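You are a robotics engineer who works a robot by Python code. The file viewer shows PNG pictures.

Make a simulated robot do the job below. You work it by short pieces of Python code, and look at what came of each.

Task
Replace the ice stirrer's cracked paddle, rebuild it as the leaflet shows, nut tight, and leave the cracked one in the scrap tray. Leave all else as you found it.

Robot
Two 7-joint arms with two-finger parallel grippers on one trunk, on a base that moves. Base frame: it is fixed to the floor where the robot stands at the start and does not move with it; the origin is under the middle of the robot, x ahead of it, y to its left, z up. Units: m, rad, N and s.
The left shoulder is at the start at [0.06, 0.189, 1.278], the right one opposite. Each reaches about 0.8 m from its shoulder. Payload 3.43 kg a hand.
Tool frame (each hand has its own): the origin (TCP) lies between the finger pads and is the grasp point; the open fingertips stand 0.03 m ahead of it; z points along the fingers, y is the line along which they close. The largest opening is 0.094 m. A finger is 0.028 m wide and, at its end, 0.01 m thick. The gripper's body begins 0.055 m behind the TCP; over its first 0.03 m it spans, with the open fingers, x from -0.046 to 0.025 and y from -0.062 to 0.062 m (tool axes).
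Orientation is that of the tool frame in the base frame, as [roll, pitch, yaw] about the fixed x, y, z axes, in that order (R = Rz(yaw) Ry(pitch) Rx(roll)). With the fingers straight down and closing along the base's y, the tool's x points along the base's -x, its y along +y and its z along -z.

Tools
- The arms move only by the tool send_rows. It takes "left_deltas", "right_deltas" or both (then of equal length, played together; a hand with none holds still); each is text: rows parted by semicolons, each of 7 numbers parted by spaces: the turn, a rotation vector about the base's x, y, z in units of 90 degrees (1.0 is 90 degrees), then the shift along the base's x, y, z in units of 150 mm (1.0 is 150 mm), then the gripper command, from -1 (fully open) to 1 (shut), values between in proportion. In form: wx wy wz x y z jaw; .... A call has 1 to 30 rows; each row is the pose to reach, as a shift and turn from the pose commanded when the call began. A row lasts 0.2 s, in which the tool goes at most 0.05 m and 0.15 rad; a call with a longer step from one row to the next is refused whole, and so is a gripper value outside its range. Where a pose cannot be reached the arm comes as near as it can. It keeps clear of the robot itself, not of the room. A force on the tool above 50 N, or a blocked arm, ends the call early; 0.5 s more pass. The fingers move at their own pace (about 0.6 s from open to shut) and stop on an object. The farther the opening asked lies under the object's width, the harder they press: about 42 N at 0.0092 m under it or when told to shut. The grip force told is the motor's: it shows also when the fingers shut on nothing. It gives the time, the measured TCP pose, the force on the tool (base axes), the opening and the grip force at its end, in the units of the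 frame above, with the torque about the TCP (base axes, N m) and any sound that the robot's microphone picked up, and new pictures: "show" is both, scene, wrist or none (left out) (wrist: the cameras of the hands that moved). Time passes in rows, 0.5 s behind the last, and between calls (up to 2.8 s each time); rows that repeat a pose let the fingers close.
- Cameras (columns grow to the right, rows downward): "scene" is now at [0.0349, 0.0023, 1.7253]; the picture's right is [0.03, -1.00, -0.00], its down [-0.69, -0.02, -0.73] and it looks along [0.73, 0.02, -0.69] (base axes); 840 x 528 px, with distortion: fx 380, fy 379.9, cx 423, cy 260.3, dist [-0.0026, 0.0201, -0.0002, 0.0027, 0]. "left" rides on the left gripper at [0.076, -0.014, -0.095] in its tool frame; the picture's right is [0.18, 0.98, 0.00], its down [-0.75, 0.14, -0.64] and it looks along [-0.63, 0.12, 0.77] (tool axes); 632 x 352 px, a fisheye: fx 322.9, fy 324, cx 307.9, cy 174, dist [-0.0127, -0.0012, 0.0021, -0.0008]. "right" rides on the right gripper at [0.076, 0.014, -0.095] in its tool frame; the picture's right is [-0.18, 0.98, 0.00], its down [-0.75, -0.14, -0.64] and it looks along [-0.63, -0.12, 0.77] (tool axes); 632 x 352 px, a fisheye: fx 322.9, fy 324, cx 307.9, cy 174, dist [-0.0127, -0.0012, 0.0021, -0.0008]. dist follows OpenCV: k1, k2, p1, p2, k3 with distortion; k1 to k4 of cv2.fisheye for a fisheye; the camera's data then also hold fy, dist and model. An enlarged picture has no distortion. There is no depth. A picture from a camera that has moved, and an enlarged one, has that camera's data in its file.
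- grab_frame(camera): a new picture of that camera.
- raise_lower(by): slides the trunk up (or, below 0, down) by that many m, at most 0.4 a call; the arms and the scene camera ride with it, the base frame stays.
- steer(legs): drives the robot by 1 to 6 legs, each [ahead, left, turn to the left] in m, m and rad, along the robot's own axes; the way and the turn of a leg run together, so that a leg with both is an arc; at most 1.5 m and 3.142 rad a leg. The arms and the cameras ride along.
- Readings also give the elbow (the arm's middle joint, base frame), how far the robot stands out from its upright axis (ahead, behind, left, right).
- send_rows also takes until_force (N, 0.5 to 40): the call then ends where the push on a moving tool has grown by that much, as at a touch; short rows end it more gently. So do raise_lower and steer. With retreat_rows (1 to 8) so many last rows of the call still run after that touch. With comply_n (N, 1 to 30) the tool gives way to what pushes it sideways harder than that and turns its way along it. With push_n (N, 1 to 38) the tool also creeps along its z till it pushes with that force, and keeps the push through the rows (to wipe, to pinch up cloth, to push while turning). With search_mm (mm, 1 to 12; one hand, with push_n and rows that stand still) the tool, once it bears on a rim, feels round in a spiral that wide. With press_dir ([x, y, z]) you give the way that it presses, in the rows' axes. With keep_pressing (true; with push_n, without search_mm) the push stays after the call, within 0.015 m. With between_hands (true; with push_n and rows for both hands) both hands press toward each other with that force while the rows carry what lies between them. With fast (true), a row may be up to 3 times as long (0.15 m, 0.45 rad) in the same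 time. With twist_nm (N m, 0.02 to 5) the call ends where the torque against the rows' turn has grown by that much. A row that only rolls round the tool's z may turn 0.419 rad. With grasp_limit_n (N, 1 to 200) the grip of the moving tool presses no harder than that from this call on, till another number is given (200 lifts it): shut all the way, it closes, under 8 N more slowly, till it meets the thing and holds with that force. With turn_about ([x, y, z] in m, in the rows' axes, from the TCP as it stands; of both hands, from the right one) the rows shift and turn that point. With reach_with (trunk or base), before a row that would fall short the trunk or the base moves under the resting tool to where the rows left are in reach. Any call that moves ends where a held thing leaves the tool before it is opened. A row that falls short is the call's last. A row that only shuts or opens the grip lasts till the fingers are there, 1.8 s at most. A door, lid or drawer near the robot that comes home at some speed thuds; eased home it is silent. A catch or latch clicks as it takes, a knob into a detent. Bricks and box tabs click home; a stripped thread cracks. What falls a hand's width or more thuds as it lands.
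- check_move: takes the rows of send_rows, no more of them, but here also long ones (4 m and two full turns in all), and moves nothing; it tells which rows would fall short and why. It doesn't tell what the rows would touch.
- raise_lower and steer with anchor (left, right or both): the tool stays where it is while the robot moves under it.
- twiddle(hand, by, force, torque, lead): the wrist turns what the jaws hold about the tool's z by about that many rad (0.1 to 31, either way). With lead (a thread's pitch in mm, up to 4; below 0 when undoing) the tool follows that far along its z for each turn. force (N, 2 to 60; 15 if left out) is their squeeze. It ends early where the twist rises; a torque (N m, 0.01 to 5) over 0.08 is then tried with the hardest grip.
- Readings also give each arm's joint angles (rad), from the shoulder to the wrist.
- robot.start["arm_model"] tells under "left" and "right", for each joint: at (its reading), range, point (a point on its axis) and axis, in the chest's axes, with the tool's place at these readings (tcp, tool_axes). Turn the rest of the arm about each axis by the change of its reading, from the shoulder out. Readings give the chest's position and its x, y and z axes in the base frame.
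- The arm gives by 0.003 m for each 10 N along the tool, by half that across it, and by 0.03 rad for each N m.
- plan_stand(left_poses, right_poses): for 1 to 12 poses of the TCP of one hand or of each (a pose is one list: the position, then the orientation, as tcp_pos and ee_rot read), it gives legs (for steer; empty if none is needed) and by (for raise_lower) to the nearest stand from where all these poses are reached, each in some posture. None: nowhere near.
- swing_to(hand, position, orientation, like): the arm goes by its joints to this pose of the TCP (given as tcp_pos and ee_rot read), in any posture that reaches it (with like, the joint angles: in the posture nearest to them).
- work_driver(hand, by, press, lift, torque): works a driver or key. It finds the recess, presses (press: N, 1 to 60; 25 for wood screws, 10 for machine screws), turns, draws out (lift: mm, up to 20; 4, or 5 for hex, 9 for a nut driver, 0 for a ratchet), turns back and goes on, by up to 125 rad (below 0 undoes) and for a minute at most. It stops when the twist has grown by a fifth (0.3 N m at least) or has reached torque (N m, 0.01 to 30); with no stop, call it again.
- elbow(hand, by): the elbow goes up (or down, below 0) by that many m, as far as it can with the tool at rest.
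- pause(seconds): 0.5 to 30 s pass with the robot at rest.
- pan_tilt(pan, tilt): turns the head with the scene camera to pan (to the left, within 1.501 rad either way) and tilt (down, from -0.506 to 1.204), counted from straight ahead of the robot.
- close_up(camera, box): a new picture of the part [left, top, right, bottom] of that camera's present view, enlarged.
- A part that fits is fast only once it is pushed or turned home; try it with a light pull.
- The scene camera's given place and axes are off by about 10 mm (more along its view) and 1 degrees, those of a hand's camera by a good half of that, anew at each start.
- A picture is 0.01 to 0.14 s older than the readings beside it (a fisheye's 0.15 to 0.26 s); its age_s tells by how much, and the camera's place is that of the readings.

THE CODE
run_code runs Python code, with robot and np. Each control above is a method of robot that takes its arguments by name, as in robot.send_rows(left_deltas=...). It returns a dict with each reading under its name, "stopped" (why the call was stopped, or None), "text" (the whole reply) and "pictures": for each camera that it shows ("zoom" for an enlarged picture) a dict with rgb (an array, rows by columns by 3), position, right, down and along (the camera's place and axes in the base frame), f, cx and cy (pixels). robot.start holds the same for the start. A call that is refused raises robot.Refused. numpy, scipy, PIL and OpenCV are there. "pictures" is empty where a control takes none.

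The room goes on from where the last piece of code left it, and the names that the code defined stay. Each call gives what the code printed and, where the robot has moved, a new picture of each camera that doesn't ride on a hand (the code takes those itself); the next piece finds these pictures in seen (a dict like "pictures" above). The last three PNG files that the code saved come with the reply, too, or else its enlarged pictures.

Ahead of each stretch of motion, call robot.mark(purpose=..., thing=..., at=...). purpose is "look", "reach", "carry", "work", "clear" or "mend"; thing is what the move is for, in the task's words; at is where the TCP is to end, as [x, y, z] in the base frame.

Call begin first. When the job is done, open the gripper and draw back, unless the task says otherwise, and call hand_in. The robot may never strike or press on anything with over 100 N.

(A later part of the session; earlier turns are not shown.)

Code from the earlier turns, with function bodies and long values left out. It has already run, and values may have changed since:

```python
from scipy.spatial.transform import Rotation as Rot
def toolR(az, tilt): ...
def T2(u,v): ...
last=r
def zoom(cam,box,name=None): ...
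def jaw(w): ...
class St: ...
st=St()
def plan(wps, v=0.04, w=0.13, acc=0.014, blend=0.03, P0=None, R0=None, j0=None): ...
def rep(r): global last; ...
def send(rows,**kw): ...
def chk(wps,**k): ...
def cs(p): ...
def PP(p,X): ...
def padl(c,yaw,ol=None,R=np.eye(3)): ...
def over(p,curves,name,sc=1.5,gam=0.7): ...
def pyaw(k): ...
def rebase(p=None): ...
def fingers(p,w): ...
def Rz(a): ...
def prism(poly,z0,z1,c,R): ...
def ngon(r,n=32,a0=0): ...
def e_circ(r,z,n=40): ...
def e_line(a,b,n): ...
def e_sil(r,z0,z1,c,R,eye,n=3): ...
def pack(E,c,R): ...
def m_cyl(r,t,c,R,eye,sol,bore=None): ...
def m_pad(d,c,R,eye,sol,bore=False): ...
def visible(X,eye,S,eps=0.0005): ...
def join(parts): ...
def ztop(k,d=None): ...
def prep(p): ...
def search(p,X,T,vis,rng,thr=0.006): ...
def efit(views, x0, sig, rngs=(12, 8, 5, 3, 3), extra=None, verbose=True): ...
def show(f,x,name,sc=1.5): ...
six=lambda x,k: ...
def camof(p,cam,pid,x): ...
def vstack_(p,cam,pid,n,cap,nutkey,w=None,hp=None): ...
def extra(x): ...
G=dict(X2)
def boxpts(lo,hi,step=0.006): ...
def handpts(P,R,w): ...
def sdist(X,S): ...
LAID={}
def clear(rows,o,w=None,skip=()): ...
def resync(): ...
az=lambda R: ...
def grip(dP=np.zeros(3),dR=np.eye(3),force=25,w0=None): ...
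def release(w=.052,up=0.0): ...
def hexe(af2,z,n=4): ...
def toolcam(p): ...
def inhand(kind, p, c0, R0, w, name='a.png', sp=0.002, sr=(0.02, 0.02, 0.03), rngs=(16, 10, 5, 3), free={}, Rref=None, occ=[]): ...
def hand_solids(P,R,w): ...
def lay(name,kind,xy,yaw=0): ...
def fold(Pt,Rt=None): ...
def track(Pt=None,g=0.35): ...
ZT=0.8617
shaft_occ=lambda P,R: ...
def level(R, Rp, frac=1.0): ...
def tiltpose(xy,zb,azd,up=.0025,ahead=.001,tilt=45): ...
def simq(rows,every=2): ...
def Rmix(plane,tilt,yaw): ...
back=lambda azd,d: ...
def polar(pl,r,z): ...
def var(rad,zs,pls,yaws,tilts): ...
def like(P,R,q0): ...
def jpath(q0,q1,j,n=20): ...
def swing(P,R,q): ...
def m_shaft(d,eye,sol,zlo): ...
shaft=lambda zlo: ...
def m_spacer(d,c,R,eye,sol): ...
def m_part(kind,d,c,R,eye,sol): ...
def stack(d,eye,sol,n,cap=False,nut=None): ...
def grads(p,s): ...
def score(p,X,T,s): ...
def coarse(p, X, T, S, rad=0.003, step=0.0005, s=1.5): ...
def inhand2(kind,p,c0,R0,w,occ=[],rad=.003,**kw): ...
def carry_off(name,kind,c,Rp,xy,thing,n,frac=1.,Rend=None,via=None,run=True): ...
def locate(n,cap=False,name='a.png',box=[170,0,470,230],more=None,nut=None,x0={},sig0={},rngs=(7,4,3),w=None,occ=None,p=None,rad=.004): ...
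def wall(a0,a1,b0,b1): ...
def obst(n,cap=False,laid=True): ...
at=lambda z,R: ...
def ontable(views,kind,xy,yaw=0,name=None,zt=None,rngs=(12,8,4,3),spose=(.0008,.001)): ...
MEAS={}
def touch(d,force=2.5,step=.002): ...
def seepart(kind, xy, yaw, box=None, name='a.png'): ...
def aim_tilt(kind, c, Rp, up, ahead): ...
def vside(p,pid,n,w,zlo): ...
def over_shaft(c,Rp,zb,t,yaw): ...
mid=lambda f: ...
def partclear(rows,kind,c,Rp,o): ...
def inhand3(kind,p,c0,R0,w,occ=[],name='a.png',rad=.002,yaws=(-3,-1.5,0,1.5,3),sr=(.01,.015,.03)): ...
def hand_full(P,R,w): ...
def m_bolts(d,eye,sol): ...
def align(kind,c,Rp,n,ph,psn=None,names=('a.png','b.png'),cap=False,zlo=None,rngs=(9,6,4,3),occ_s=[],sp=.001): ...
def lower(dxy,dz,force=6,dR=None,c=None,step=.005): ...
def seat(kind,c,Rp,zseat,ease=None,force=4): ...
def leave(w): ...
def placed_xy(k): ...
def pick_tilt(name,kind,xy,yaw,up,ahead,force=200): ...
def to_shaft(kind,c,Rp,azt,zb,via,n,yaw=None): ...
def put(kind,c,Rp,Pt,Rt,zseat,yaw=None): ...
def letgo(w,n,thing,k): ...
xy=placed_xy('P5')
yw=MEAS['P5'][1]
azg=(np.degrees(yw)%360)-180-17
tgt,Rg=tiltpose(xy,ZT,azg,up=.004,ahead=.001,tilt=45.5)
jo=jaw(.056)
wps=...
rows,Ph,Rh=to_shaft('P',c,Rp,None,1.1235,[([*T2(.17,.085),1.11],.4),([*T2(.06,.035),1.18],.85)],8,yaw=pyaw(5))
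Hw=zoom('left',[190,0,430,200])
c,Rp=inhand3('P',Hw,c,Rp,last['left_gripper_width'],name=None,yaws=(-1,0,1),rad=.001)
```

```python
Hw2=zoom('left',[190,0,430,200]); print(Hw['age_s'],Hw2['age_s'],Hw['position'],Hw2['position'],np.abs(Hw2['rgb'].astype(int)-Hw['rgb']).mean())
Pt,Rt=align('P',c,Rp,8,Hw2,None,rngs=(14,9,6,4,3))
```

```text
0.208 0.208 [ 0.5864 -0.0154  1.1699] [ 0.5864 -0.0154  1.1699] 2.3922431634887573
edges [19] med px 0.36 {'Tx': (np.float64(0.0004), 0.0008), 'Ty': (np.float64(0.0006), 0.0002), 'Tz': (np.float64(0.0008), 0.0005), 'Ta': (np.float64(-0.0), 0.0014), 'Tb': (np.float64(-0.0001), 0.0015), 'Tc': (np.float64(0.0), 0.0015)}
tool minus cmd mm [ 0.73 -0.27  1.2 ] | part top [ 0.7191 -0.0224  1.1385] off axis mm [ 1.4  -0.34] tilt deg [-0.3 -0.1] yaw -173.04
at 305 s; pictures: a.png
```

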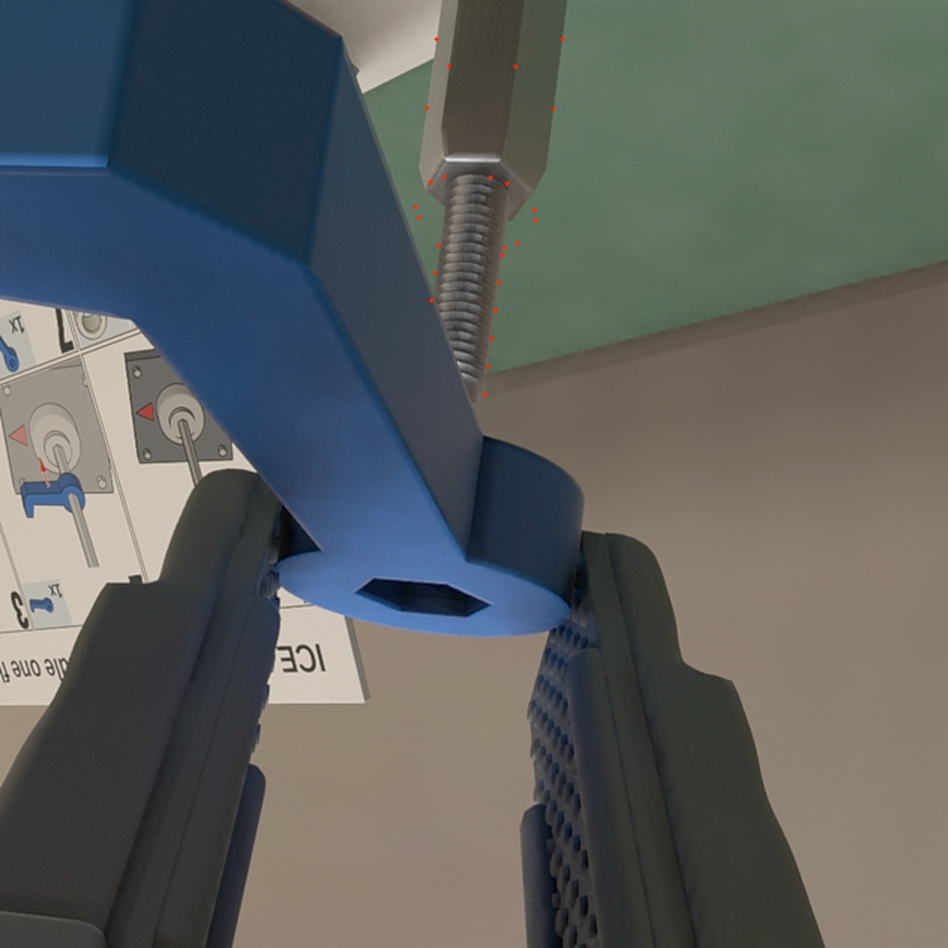

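```python
def settle():
    r=robot.pause(seconds=0.5); rep(r); return r
settle(); Hw2=zoom('left',[190,0,430,200]); print(Hw2['position'],np.abs(Hw2['rgb'].astype(int)-Hw['rgb']).mean())
def m_shaft(d,eye,sol,zlo):
    c=np.array([d['ax'],d['ay'],0.]); R=Rz(d['yaw']-np.pi/2); v=ngon(d['sh']/np.cos(np.pi/6),6,np.pi/6); zh=d['zh']; zs=d['zs']; st_=d.get('sht',.0062); vt=ngon(st_/np.cos(np.pi/6),6,np.pi/6)
    E=[e_line([*p_,zlo],[*p_,zh-.004],8) for p_ in v]+[e_line([*p_,zh-.035],[*p_,zh-.001],6) for p_ in v]+e_sil(.004,zh,zs-.002,c,R,eye,6)+[e_circ(.003,zs,10)]+hexe(st_,zh,4)
    return (*pack(E,c,R),[prism(v,.87,zh-.003,c,R),prism(vt,.87,zh,c,R),prism(ngon(.004,16),.87,zs-.002,c,R),prism(ngon(.003,16),.87,zs,c,R)] if sol else [])
Pt,Rt=align('P',c,Rp,8,Hw2,None,rngs=(25,14,9,6,4,3),sp=.002); Zq=zoom('left',[285,0,355,80],'b.png')
```

```text
t 305.9 stop None | tcp [ 0.7085 -0.0212  1.1571] err mm [ 0.5 -0.9  0.7] rot err deg [ 0.05 -0.02 -0.02] F [-0.1, 0.0, -1.1] M [0.0, -0.05, -0.01] w 0.034 grip 41.9 q [0.176, -0.086, 0.766, 2.136, -0.55, -0.499, 0.23] chest 1.2871
[ 0.5859 -0.0153  1.1703] 3.603382203706671
edges [54] med px 0.43 {'Tx': (np.float64(0.0005), 0.0008), 'Ty': (np.float64(-0.0001), 0.0002), 'Tz': (np.float64(0.0022), 0.0006), 'Ta': (np.float64(0.0001), 0.0014), 'Tb': (np.float64(-0.0001), 0.0015), 'Tc': (np.float64(0.0001), 0.0015)}
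tool minus cmd mm [ 0.49 -0.87  2.83] | part top [ 0.7188 -0.023   1.1401] off axis mm [ 1.16 -0.93] tilt deg [-0.3  -0.13] yaw -173.05
at 306 s; pictures: scene, a.png, b.png
```

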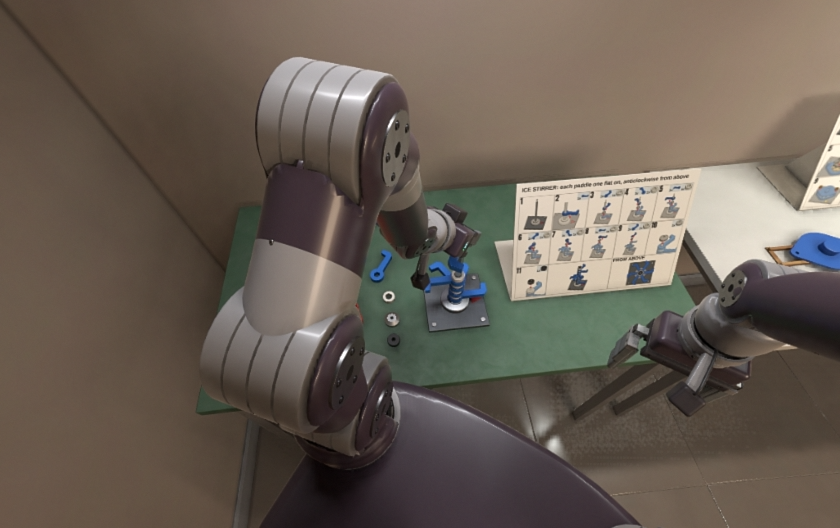

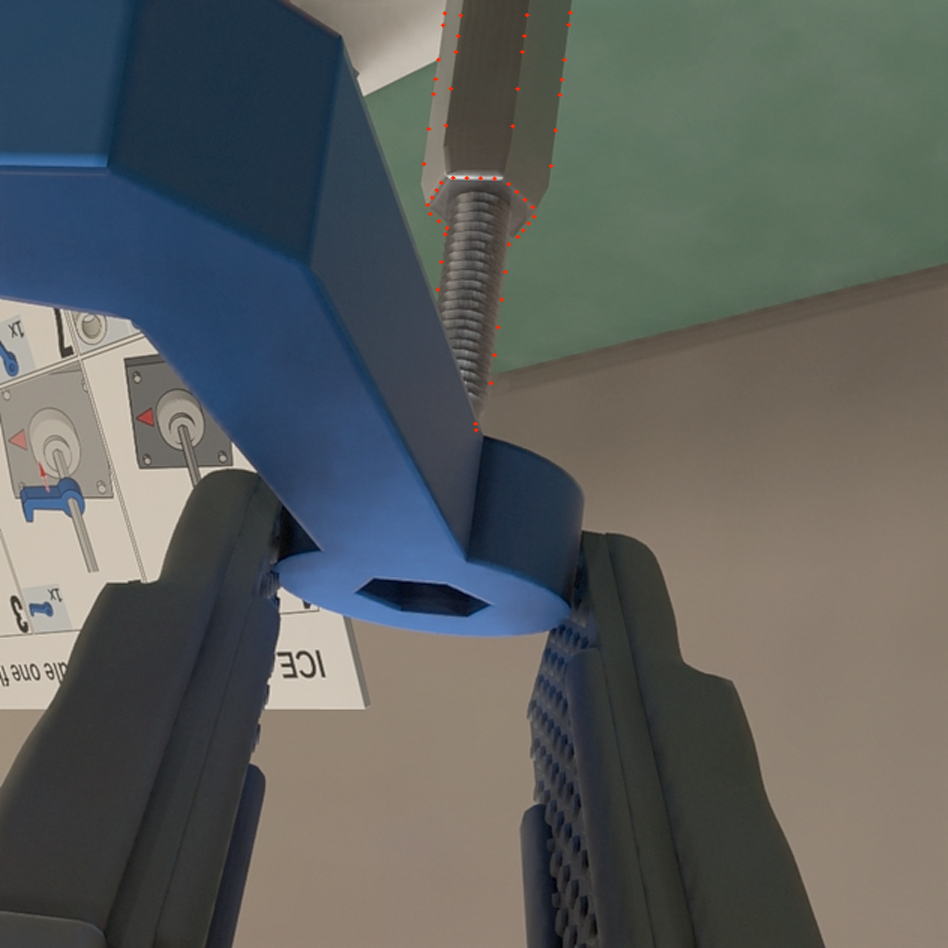

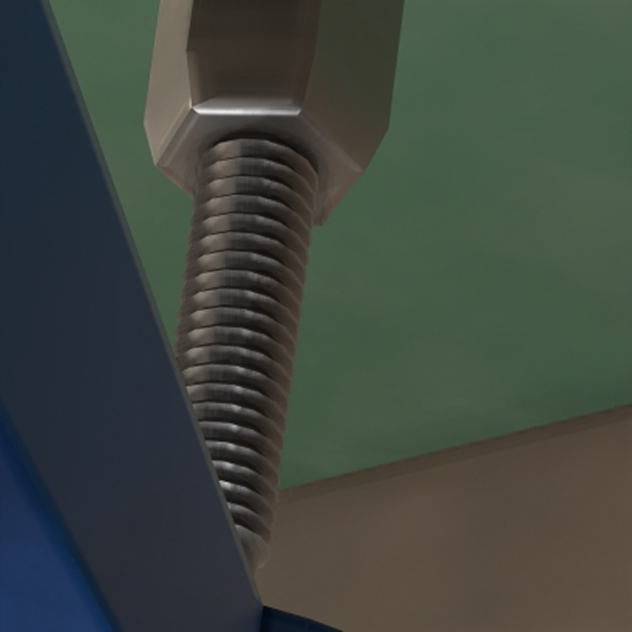

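```python
G['zh']=1.090; Pt=Pt+[-.0003,0,-.001]
ok=put('P',c,Rp,Pt,Rt,ztop(5,G)-.014+.0008,yaw=pyaw(5)); print(ok)
Hw=zoom('left',[190,0,430,200],'a.png')
```

```text
t 308.2 stop None | tcp [ 0.7075 -0.0197  1.1099] err mm [0.1 0.4 1.2] rot err deg [-0.04 -0.06  0.22] F [0.6, -2.5, -0.2] M [-0.04, -0.05, -0.06] w 0.034 grip 41.8 q [0.187, 0.021, 0.906, 2.044, -0.449, -0.637, 0.099] chest 1.2871
  > left joints allow a turn about the tool's z of: [3.316, -2.967]
t 309.8 stop None | tcp [ 0.7078 -0.0208  1.0334] err mm [ 0.2  0.  -0.7] rot err deg [ 0.18 -0.21  0.35] F [3.3, 3.1, 1.3] M [0.07, -0.12, 0.02] w 0.034 grip 42.0 q [0.176, 0.248, 1.068, 1.85, -0.347, -0.82, -0.021] chest 1.2876
  > left joints allow a turn about the tool's z of: [3.142, -2.967]
t 311.1 stop stopped in row 4 (left hand): the force on the tool changed by as much as was asked; the commanded pose now lies on the row's line, as far along as the tool got | tcp [ 0.7077 -0.0199  1.0263] err mm [0. 0. 0.] rot err deg [0. 0. 0.] F [0.4, 0.2, 0.1] M [0.02, -0.01, -0.04] w 0.034 grip 41.8 q [0.18, 0.274, 1.072, 1.827, -0.351, -0.822, -0.021] chest 1.2882
  > left joints allow a turn about the tool's z of: [3.142, -2.967]
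  > stopped in row 4 (left hand): the force on the tool changed by as much as was asked; the commanded pose now lies on the row's line, as far along as the tool got
part bottom z 0.9934059252382366 seat 0.9949897126183683
True
at 311 s; pictures: scene, a.png
```

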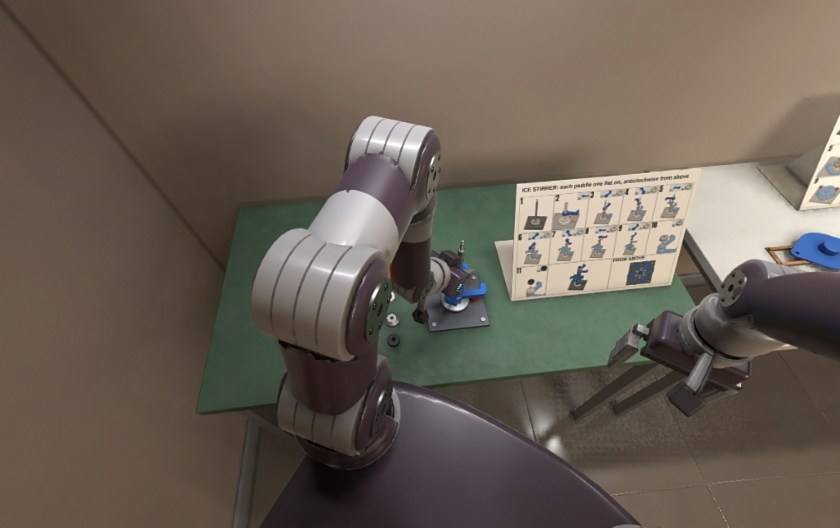

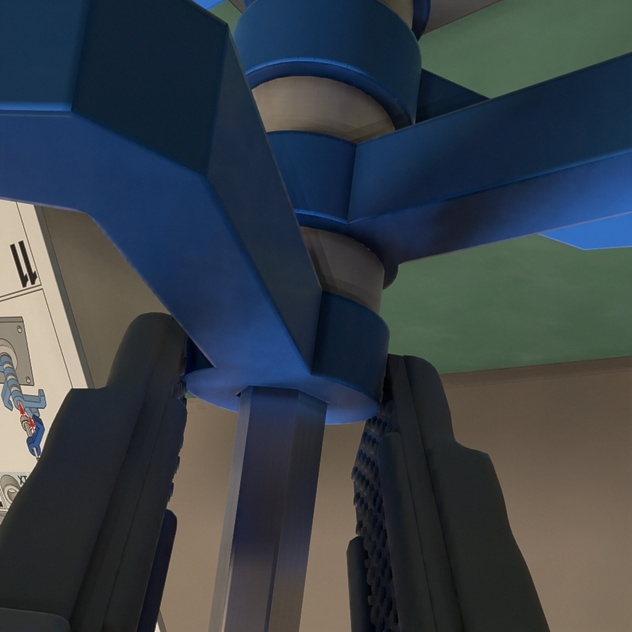

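```python
_plan=plan
def plan(wps,**k):
    rows=_plan(wps,**k)
    if len(rows)>=3:   # a softer last step, so that the arm has settled when the pictures are taken
        (P0,R0,j0),(P1,R1,j1)=rows[-2:]; rv=Rot.from_matrix(R1@R0.T).as_rotvec()
        rows=rows[:-1]+[(P0+.9*(P1-P0),Rot.from_rotvec(.9*rv).as_matrix()@R0,j1),rows[-1]]
    return rows
G['d5']=.05; G['d4']=.03; letgo(.054,9,'fifth paddle',5)
xy=LAID['S5']['xy']*.7+MEAS['S5'][0]*.3; tgt,Rg=tiltpose(xy,ZT,42,up=.0045,ahead=.001,tilt=45.5); jo=jaw(.048)
wps=leave(.054)+[([*T2(.04,.15),1.07],toolR(15,45.5),jo),([*T2(.20,.25),.99],toolR(38,45.5),jo),(tgt+[0,0,.035],Rg,jo),(tgt,Rg,jo,.012)]
rows=plan(wps); clear(rows,obst(9,False)); chk(wps)
```

```text
t 312.1 stop None | tcp [ 0.7093 -0.0212  1.0265] err mm [ 1.7 -0.4 -0. ] rot err deg [-0.05  0.12  0.12] F [0.0, -0.1, 0.5] M [0.01, 0.01, -0.01] w 0.0542 grip 0.0 q [0.176, 0.272, 1.07, 1.829, -0.349, -0.819, -0.019] chest 1.2883
  > left joints allow a turn about the tool's z of: [3.142, -2.967]
edges [300] med px 0.46 {'qx': (np.float64(0.0015), 0.0002), 'qy': (np.float64(0.0001), 0.0002), 'qz': (np.float64(0.0012), 0.0002), 'qa': (np.float64(0.0006), 0.0009), 'qb': (np.float64(-0.0008), 0.0011), 'qc': (np.float64(0.0003), 0.0014), 'd5': (np.float64(0.0572), 0.0023), 's5': (np.float64(-0.0036), 0.0022), 'd4': (np.float64(0.0168), 0.0032), 's4': (np.float64(0.0021), 0.0033)}
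true tcp [ 0.708  -0.0211  1.0279] minus cmd mm [ 0.47 -0.3   1.38] deg [0.04 0.06 0.17]
clear mm: {'finger-stack': (9, 0), 'finger-shaft': (17, 0), 'finger-S6': (23, 17), 'finger-S5': (7, 17), 'finger-table': (4, 19), 'body-shaft': (13, 0), 'cam-tray': (14, 17), 'cam-P8': (23, 19), 'cam-P7': (19, 19)}
20 rows: every row is in reach
at 312 s; pictures: scene, c.png
```

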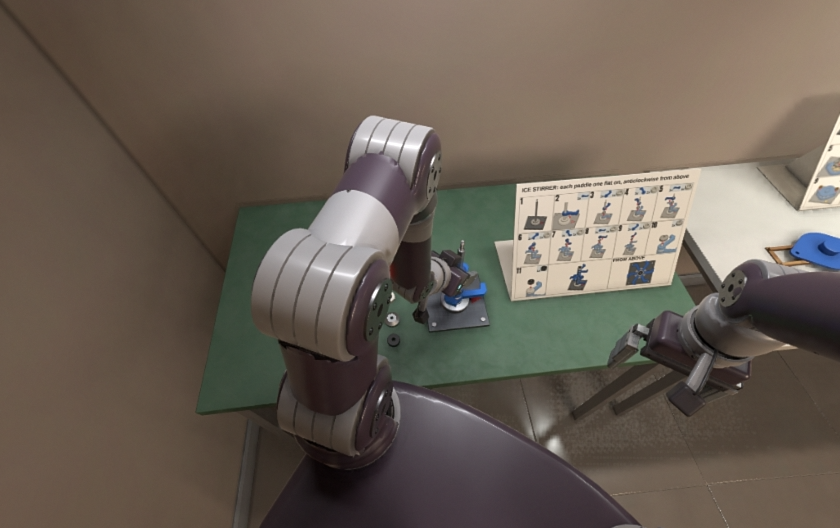

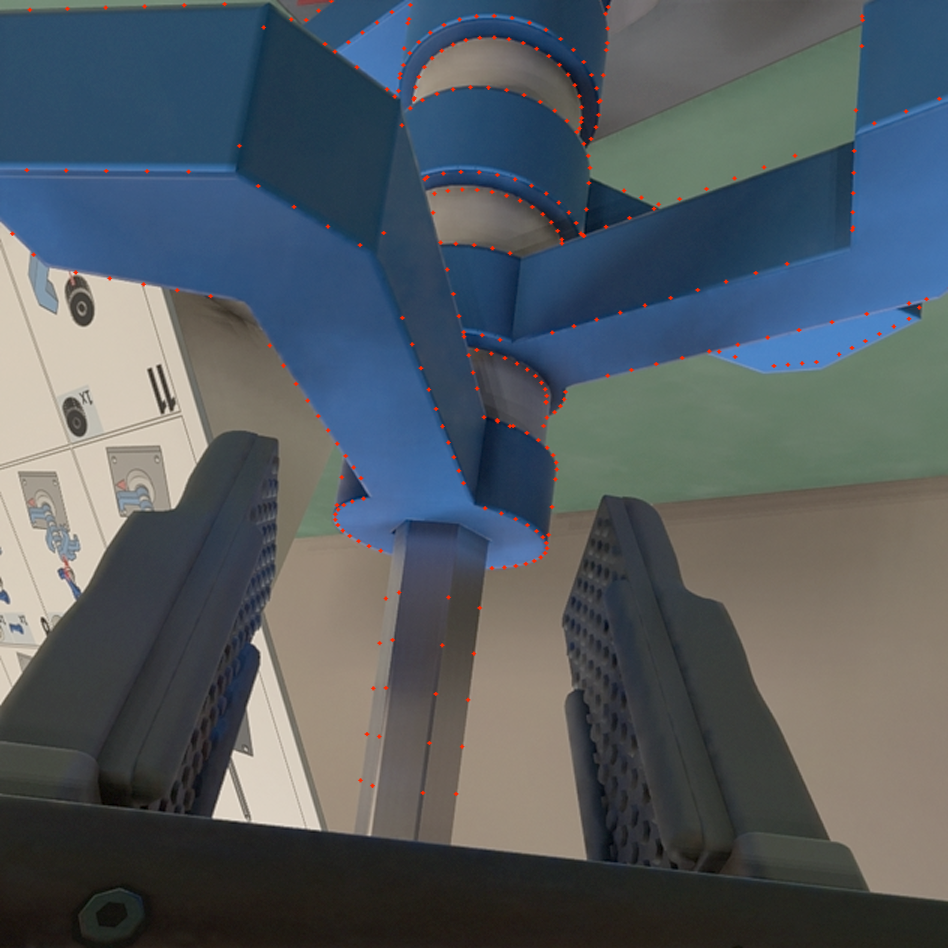

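```python
G['d3']=0.
robot.mark(purpose='reach',thing='spacer',at=list(tgt)); r=send(rows)
c,Rp=pick_tilt('S5','S',xy,0,.0025,.0005)
if c is not None and .026<last['left_gripper_width']<.03:
    rows,Ph,Rh=to_shaft('S',c,Rp,10,1.0955,[([*T2(.15,.17),1.10],.45),([*T2(.04,.05),1.178],.9)],9)
    robot.mark(purpose='carry',thing='spacer',at=list(Ph+[0,0,ztop(5,G)-1.0955])); send(rows)
    Hw=zoom('left',[215,0,405,220]); c,Rp=inhand3('S',Hw,c,Rp,last['left_gripper_width'],name=None,rad=.001,occ=shaft_occ(st.P,st.R)[1:])
    Pt,Rt=align('S',c,Rp,9,Hw,None,names=('c.png',),rngs=(20,12,9,6,4,3),sp=.0013)
```

```text
t 317.2 stop None | tcp [0.7533 0.3451 0.896 ] err mm [-1.   0.4 -1.2] rot err deg [ 0.01  0.02 -0.17] F [-0.1, 0.6, 0.6] M [0.02, 0.03, 0.02] w 0.0483 grip 0.0 q [0.737, 1.15, 0.677, 0.935, -0.037, -0.421, 0.017] chest 1.2887
  > left joints allow a turn about the tool's z of: [2.967, -2.967]
coarse mm [ 0.71 -0.62  1.58]
edges [132] med px 0.22 {'hx': (np.float64(-0.0001), 0.0001), 'hy': (np.float64(0.0), 0.0), 'hz': (np.float64(0.0001), 0.0003), 'ha': (np.float64(0.0009), 0.0022), 'hb': (np.float64(-0.0007), 0.0022)}
in tool [ 0.0091 -0.0018  0.0253] rot vs expected deg [ 0.05 -0.04  0.  ]
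shift mm [ 1.59 -1.   -2.73]
t 319.2 stop None | tcp [0.7557 0.3433 0.8931] err mm [ 0.2 -0.6 -1. ] rot err deg [-0.07  0.18  0.04] F [-0.7, 0.3, 0.4] M [0.02, -0.01, 0.01] w 0.0288 grip 41.8 q [0.73, 1.159, 0.674, 0.929, -0.024, -0.414, 0.012] chest 1.2887
  > left joints allow a turn about the tool's z of: [2.967, -2.967]
83.8 [ 0.0071 -0.0003  0.0226] [ 0.07 -0.15 -0.  ]
level deg 0.19778504779713327 corner above bottom mm 1.9246578138036767
clear mm: {'finger-shaft': (6, 20), 'finger-S6': (22, 0), 'finger-table': (11, 0), 'cam-tray': (15, 0)}
part clear mm: {'shaft': (24, 15), 'S6': (30, 0)}
22 rows: every row is in reach
off axis at stud top [np.float64(0.0), np.float64(0.0)]
t 324.4 stop None | tcp [ 0.7076 -0.0248  1.1283] err mm [ 0.9 -1.1 -0.1] rot err deg [0.22 0.12 0.09] F [-0.5, -0.3, 1.0] M [-0.03, 0.02, 0.0] w 0.0288 grip 41.5 q [-0.054, -0.007, 0.846, 2.105, 0.281, -0.604, -0.086] chest 1.2914
  > left joints allow a turn about the tool's z of: [2.967, -3.142]
75.3 [ 0.0071 -0.0003  0.0227] [0.   0.01 0.  ]
edges [72] med px 0.38 {'Tx': (np.float64(-0.0005), 0.0005), 'Ty': (np.float64(-0.0001), 0.0002), 'Tz': (np.float64(0.0019), 0.0002), 'Ta': (np.float64(0.0), 0.0013), 'Tb': (np.float64(-0.0), 0.0015), 'Tc': (np.float64(0.0001), 0.0015)}
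tool minus cmd mm [-0.31 -0.56  1.87] | part top [ 0.7174 -0.0225  1.1093] off axis mm [-0.31 -0.45] tilt deg [ 0.08 -0.22] yaw -31.71
at 324 s; pictures: scene, b.png, a.png, c.png
```

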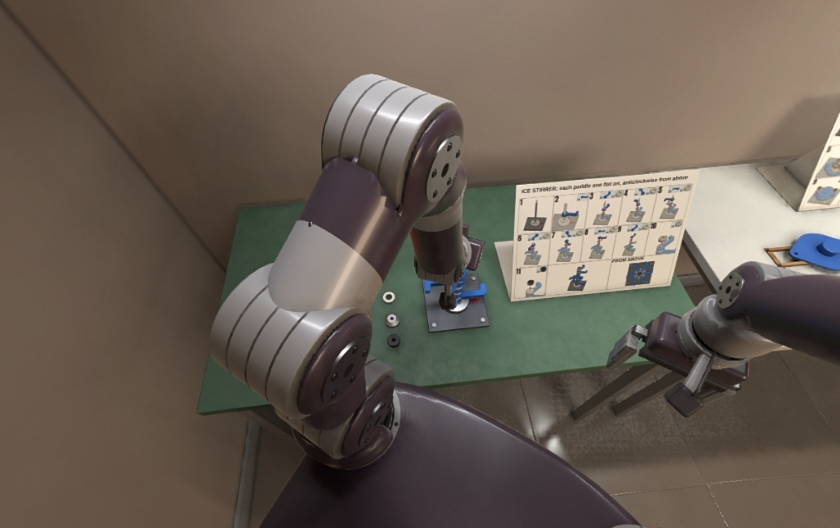

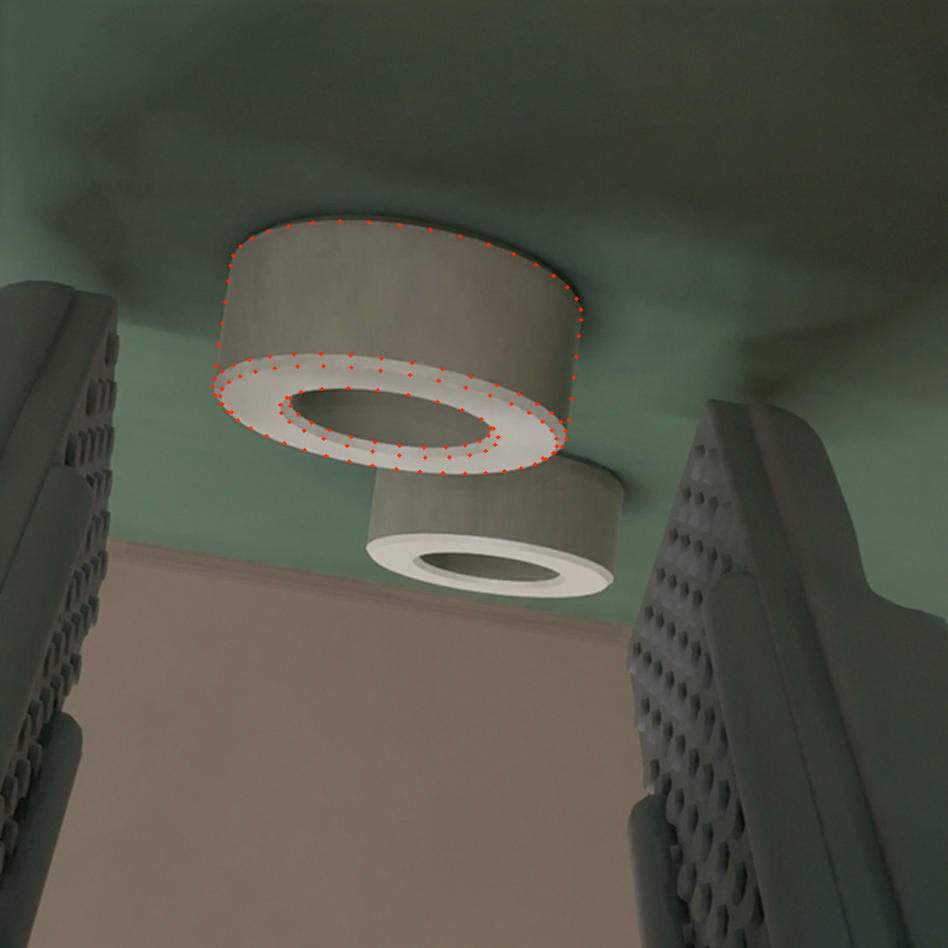

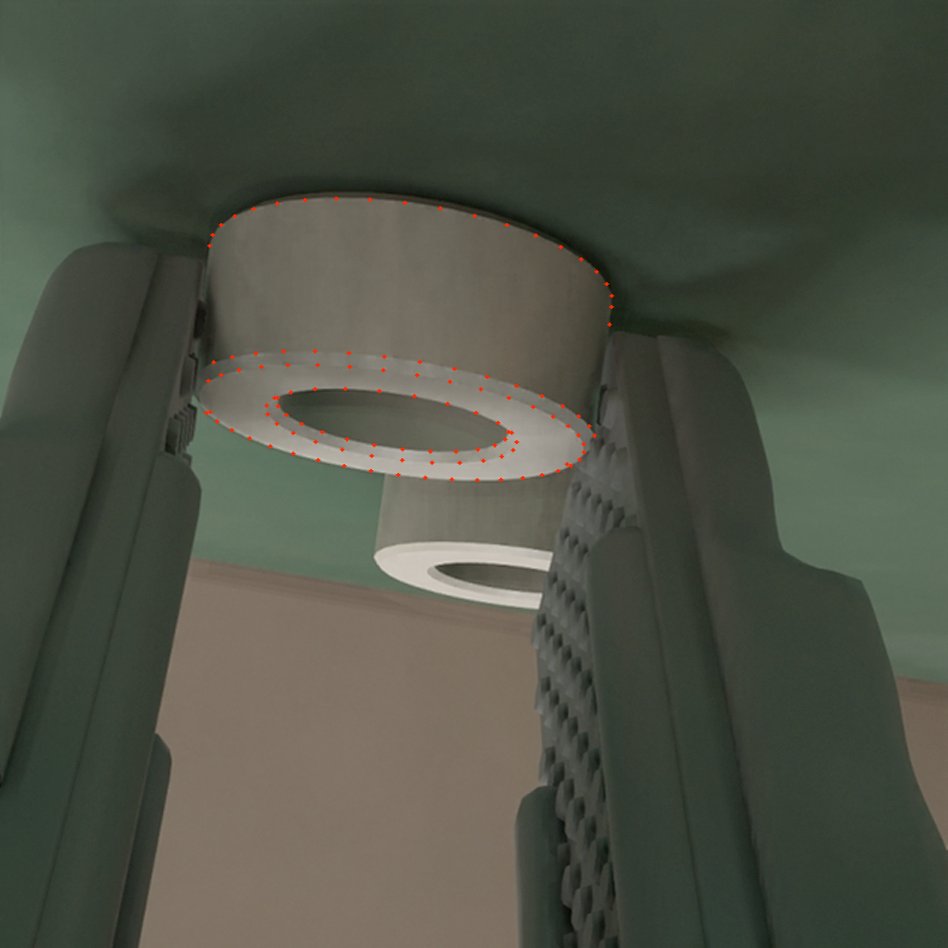

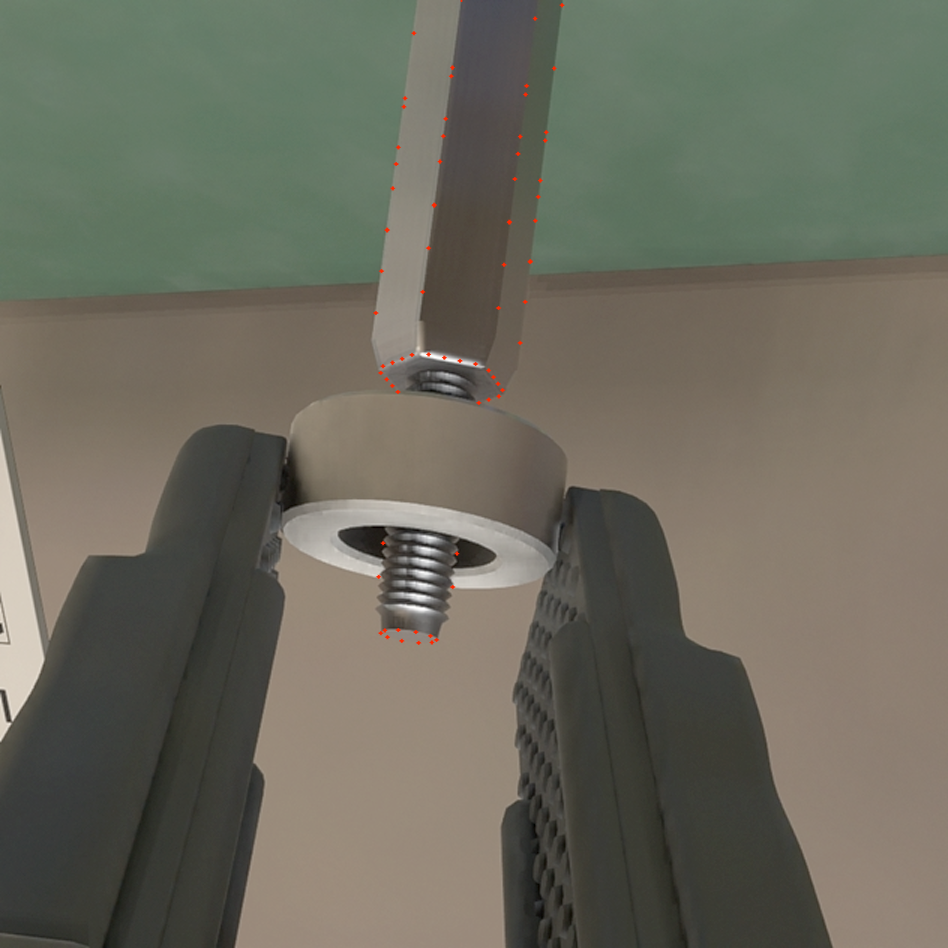

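```python
ok=put('S',c,Rp,Pt,Rt,ztop(5,G)+.0005); print(ok)
if ok:
    letgo(.048,10,'spacer',5)
    xy=LAID['P6']['xy']*.7+MEAS['P6'][0]*.3; yw=MEAS['P6'][1]; azg=(np.degrees(yw)%360)-180-19; tgt,Rg=tiltpose(xy,ZT,azg,up=.004,ahead=.0005,tilt=45.5); jo=jaw(.056); print(azg)
    wps=leave(.048)+[([*T2(.04,.11),1.09],toolR(22,45.5),jo),([*T2(.24,.18),1.0],toolR(42,45.5),jo),(tgt+[0,0,.035],Rg,jo),(tgt,Rg,jo,.012)]
    rows=plan(wps); clear(rows,obst(10,False)); chk(wps); qs=simq(rows,4)
```

```text
t 325.6 stop stopped in row 3 (left hand): the force on the tool changed by as much as was asked; the commanded pose now lies on the row's line, as far along as the tool got | tcp [ 0.7062 -0.0235  1.1208] err mm [0. 0. 0.] rot err deg [0. 0. 0.] F [0.5, -1.3, 0.3] M [-0.01, -0.05, -0.01] w 0.0288 grip 42.3 q [-0.051, 0.01, 0.862, 2.091, 0.267, -0.621, -0.075] chest 1.2914
  > left joints allow a turn about the tool's z of: [2.967, -3.142]
  > stopped in row 3 (left hand): the force on the tool changed by as much as was asked; the commanded pose now lies on the row's line, as far along as the tool got
blocked; part bottom z 1.088333045050926
False
at 326 s; pictures: scene
```

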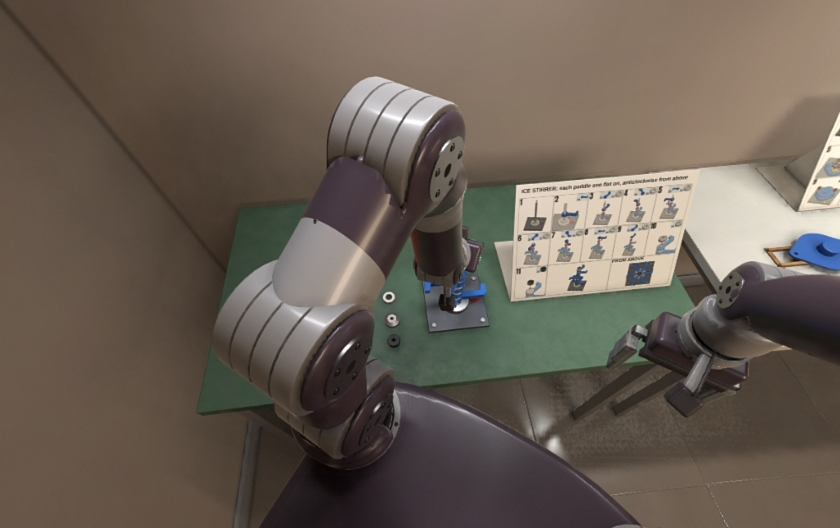

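```python
Hw=zoom('left',[215,0,405,220]); c1,Rp1=inhand3('S',Hw,c,Rp,last['left_gripper_width'],name='b.png',rad=.001,occ=shaft_occ(st.P,st.R)[1:],sr=(.02,.05,0))
Pt,Rt=align('S',c1,Rp1,9,Hw,None,names=('c.png',),rngs=(20,12,9,6,4,3),sp=.0013); Zq=zoom('left',[255,65,345,165],'a.png')
```

```text
73.6 [ 0.0071 -0.0003  0.0227] [-0.04  0.06 -0.  ]
edges [58] med px 0.21 {'Tx': (np.float64(0.0011), 0.0007), 'Ty': (np.float64(0.0005), 0.0002), 'Tz': (np.float64(0.002), 0.0001), 'Ta': (np.float64(0.0004), 0.0014), 'Tb': (np.float64(-0.0), 0.0015), 'Tc': (np.float64(0.0002), 0.0015)}
tool minus cmd mm [0.87 0.92 1.96] | part top [ 0.7187 -0.021   1.1023] off axis mm [0.97 1.03] tilt deg [ 0.18 -0.3 ] yaw -31.81
at 326 s; pictures: b.png, c.png, a.png
```

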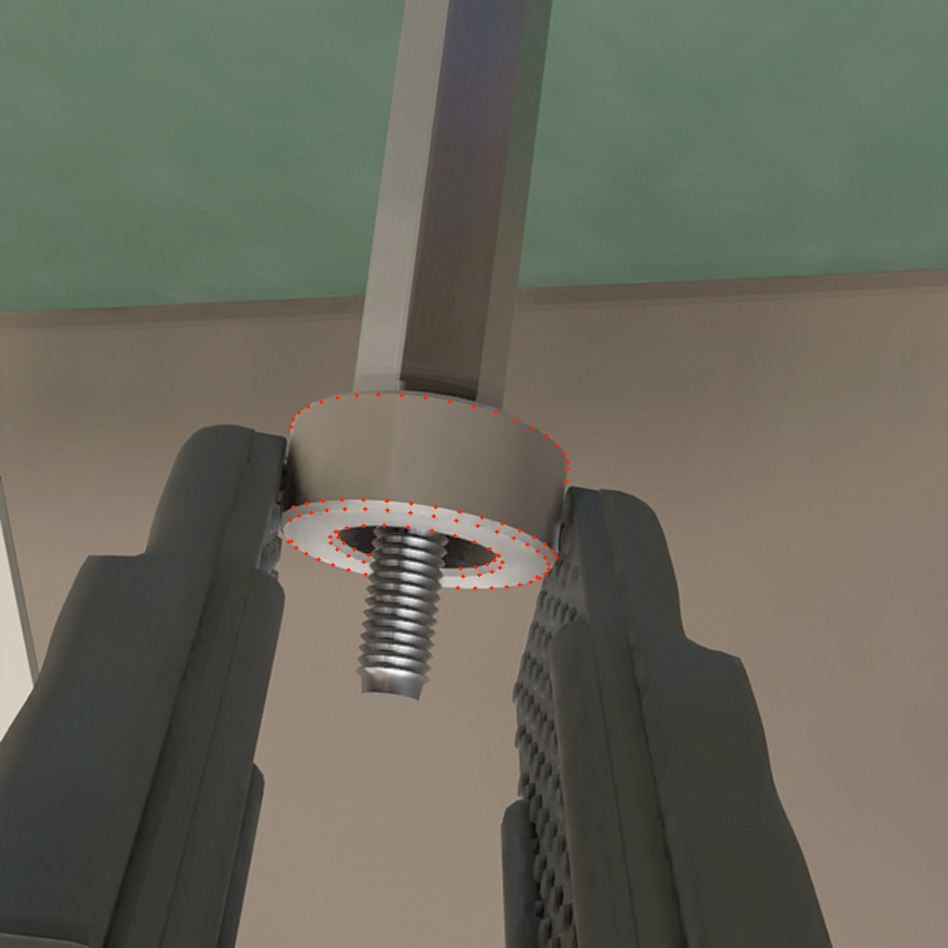

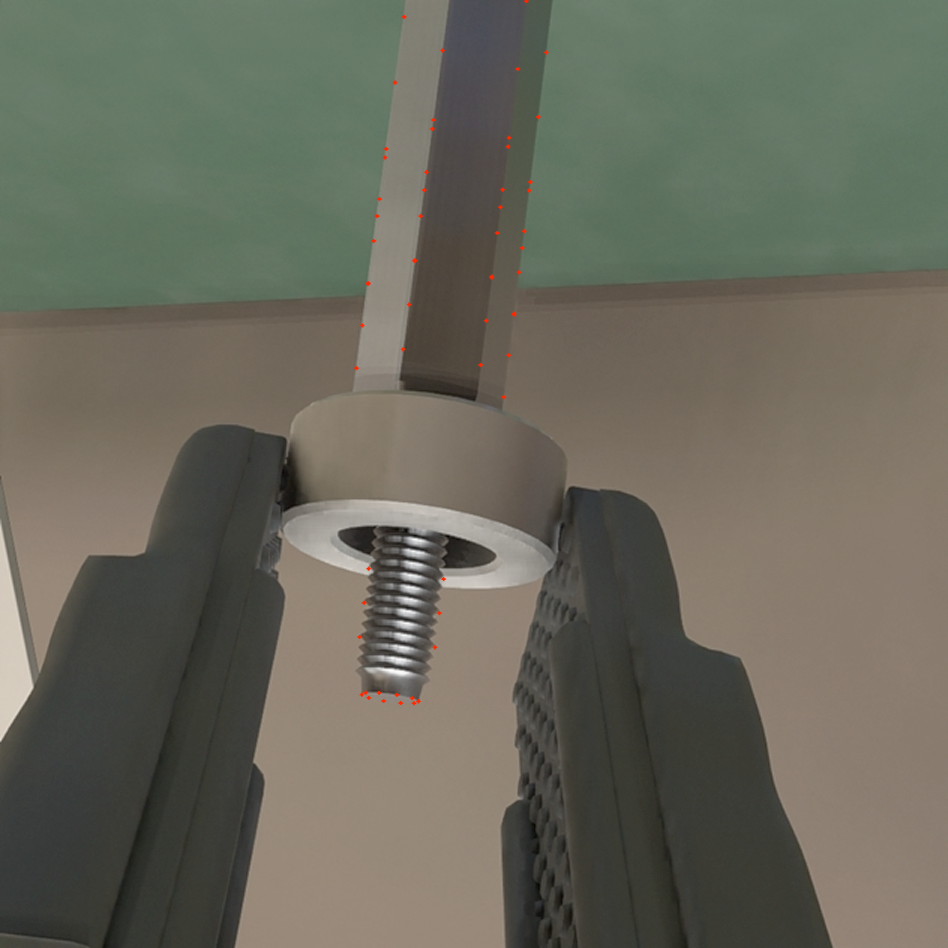

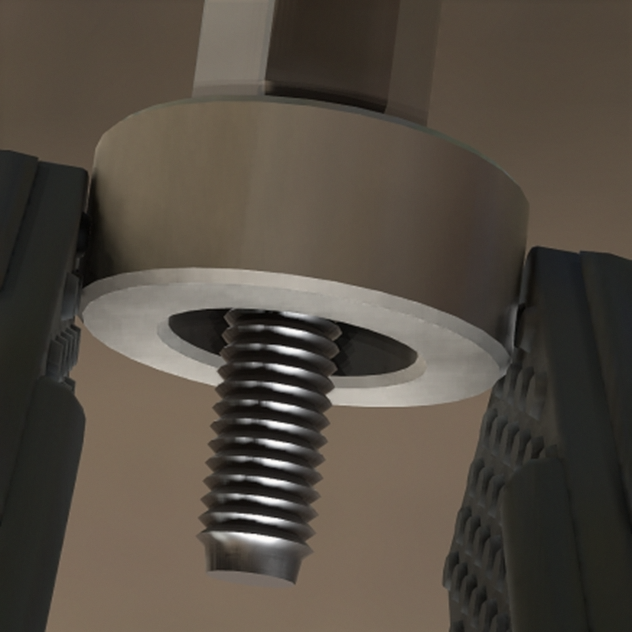

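```python
def nudge_down(dxy,dz,force=6):
    P0=st.P.copy(); R0=st.R.copy(); dd=np.r_[dxy,0]; n=int(np.ceil(dz/.004))
    rows=[(P0+dd+[0,0,.0004],R0,st.j),(P0+dd+[0,0,-.0006],R0,st.j)]+[(P0+dd+[0,0,-dz*k/n],R0,st.j) for k in range(1,n+1)]
    r=send(rows,until_force=force)
    if r['stopped']: st.P=np.r_[(P0+dd)[:2],track(g=0)[2]]; st.R=R0
    return r
robot.mark(purpose='mend',thing='spacer',at=list(st.P+[0,0,-.014]))
st.P=st.P+.8*(Pt-st.P); r=nudge_down(np.array([-.0007,-.0008]),.014)
if not r['stopped']:
    robot.mark(purpose='carry',thing='spacer',at=list(st.P+[0,0,ztop(5,G)-1.076])); r=seat('S',c,Rp,ztop(5,G)+.0005)
Hw=zoom('left',[190,0,430,200],'a.png')
```

```text
t 327.0 stop stopped in row 5 (left hand): the force on the tool changed by as much as was asked; the commanded pose now lies on the row's line, as far along as the tool got | tcp [ 0.7072 -0.0239  1.1182] err mm [0. 0. 0.] rot err deg [0. 0. 0.] F [-0.9, -2.4, 0.6] M [-0.03, 0.04, -0.01] w 0.0288 grip 42.2 q [-0.052, 0.017, 0.869, 2.089, 0.265, -0.632, -0.07] chest 1.2914
  > left joints allow a turn about the tool's z of: [2.967, -3.142]
  > stopped in row 5 (left hand): the force on the tool changed by as much as was asked; the commanded pose now lies on the row's line, as far along as the tool got
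at 327 s; pictures: scene, a.png
```

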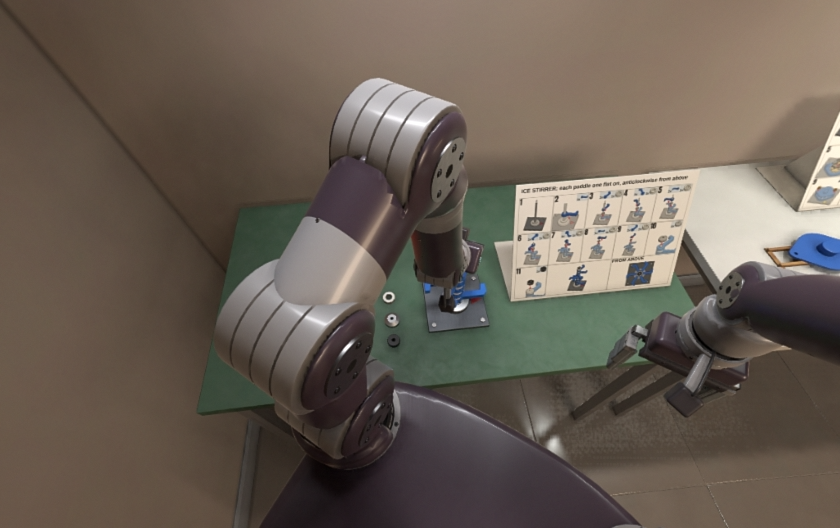

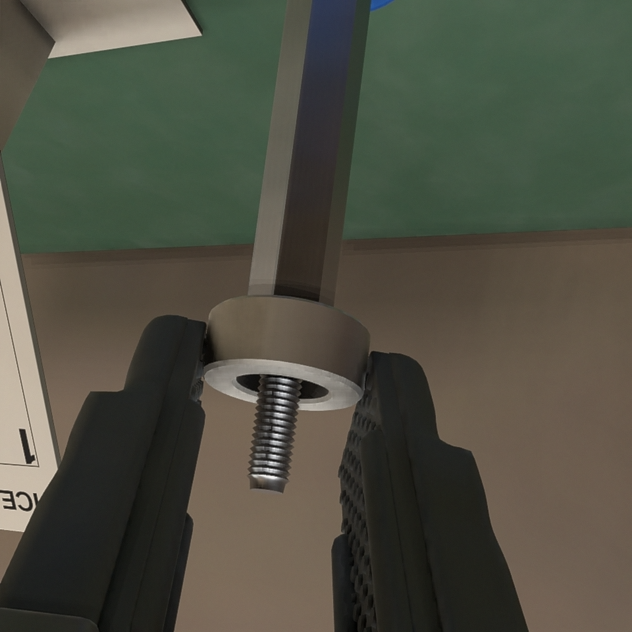

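```python
settle(); Hw=zoom('left',[215,0,405,220]); c1,Rp1=inhand3('S',Hw,c,Rp,last['left_gripper_width'],name=None,rad=.001,occ=shaft_occ(st.P,st.R)[1:],sr=(.02,.05,0))
Pt,Rt=align('S',c1,Rp1,9,Hw,None,names=('c.png',),rngs=(20,12,9,6,4,3),sp=.0013); Zq=zoom('left',[255,65,345,165],'a.png')
```

```text
t 327.5 stop None | tcp [ 0.7072 -0.0239  1.1182] err mm [ 0.5 -0.  -0. ] rot err deg [0.19 0.06 0.11] F [-1.0, -0.7, -0.4] M [-0.05, 0.02, -0.01] w 0.0288 grip 41.6 q [-0.054, 0.017, 0.869, 2.089, 0.267, -0.632, -0.07] chest 1.2914
72.9 [ 0.0071 -0.0003  0.0227] [-0.04  0.06 -0.  ]
edges [61] med px 0.24 {'Tx': (np.float64(0.0), 0.0007), 'Ty': (np.float64(0.0008), 0.0002), 'Tz': (np.float64(0.0021), 0.0001), 'Ta': (np.float64(0.0005), 0.0014), 'Tb': (np.float64(0.0001), 0.0015), 'Tc': (np.float64(0.0002), 0.0015)}
tool minus cmd mm [-0.08  0.65  2.05] | part top [ 0.7177 -0.0214  1.0993] off axis mm [0.05 0.65] tilt deg [ 0.07 -0.23] yaw -31.85
at 328 s; pictures: scene, c.png, a.png
```

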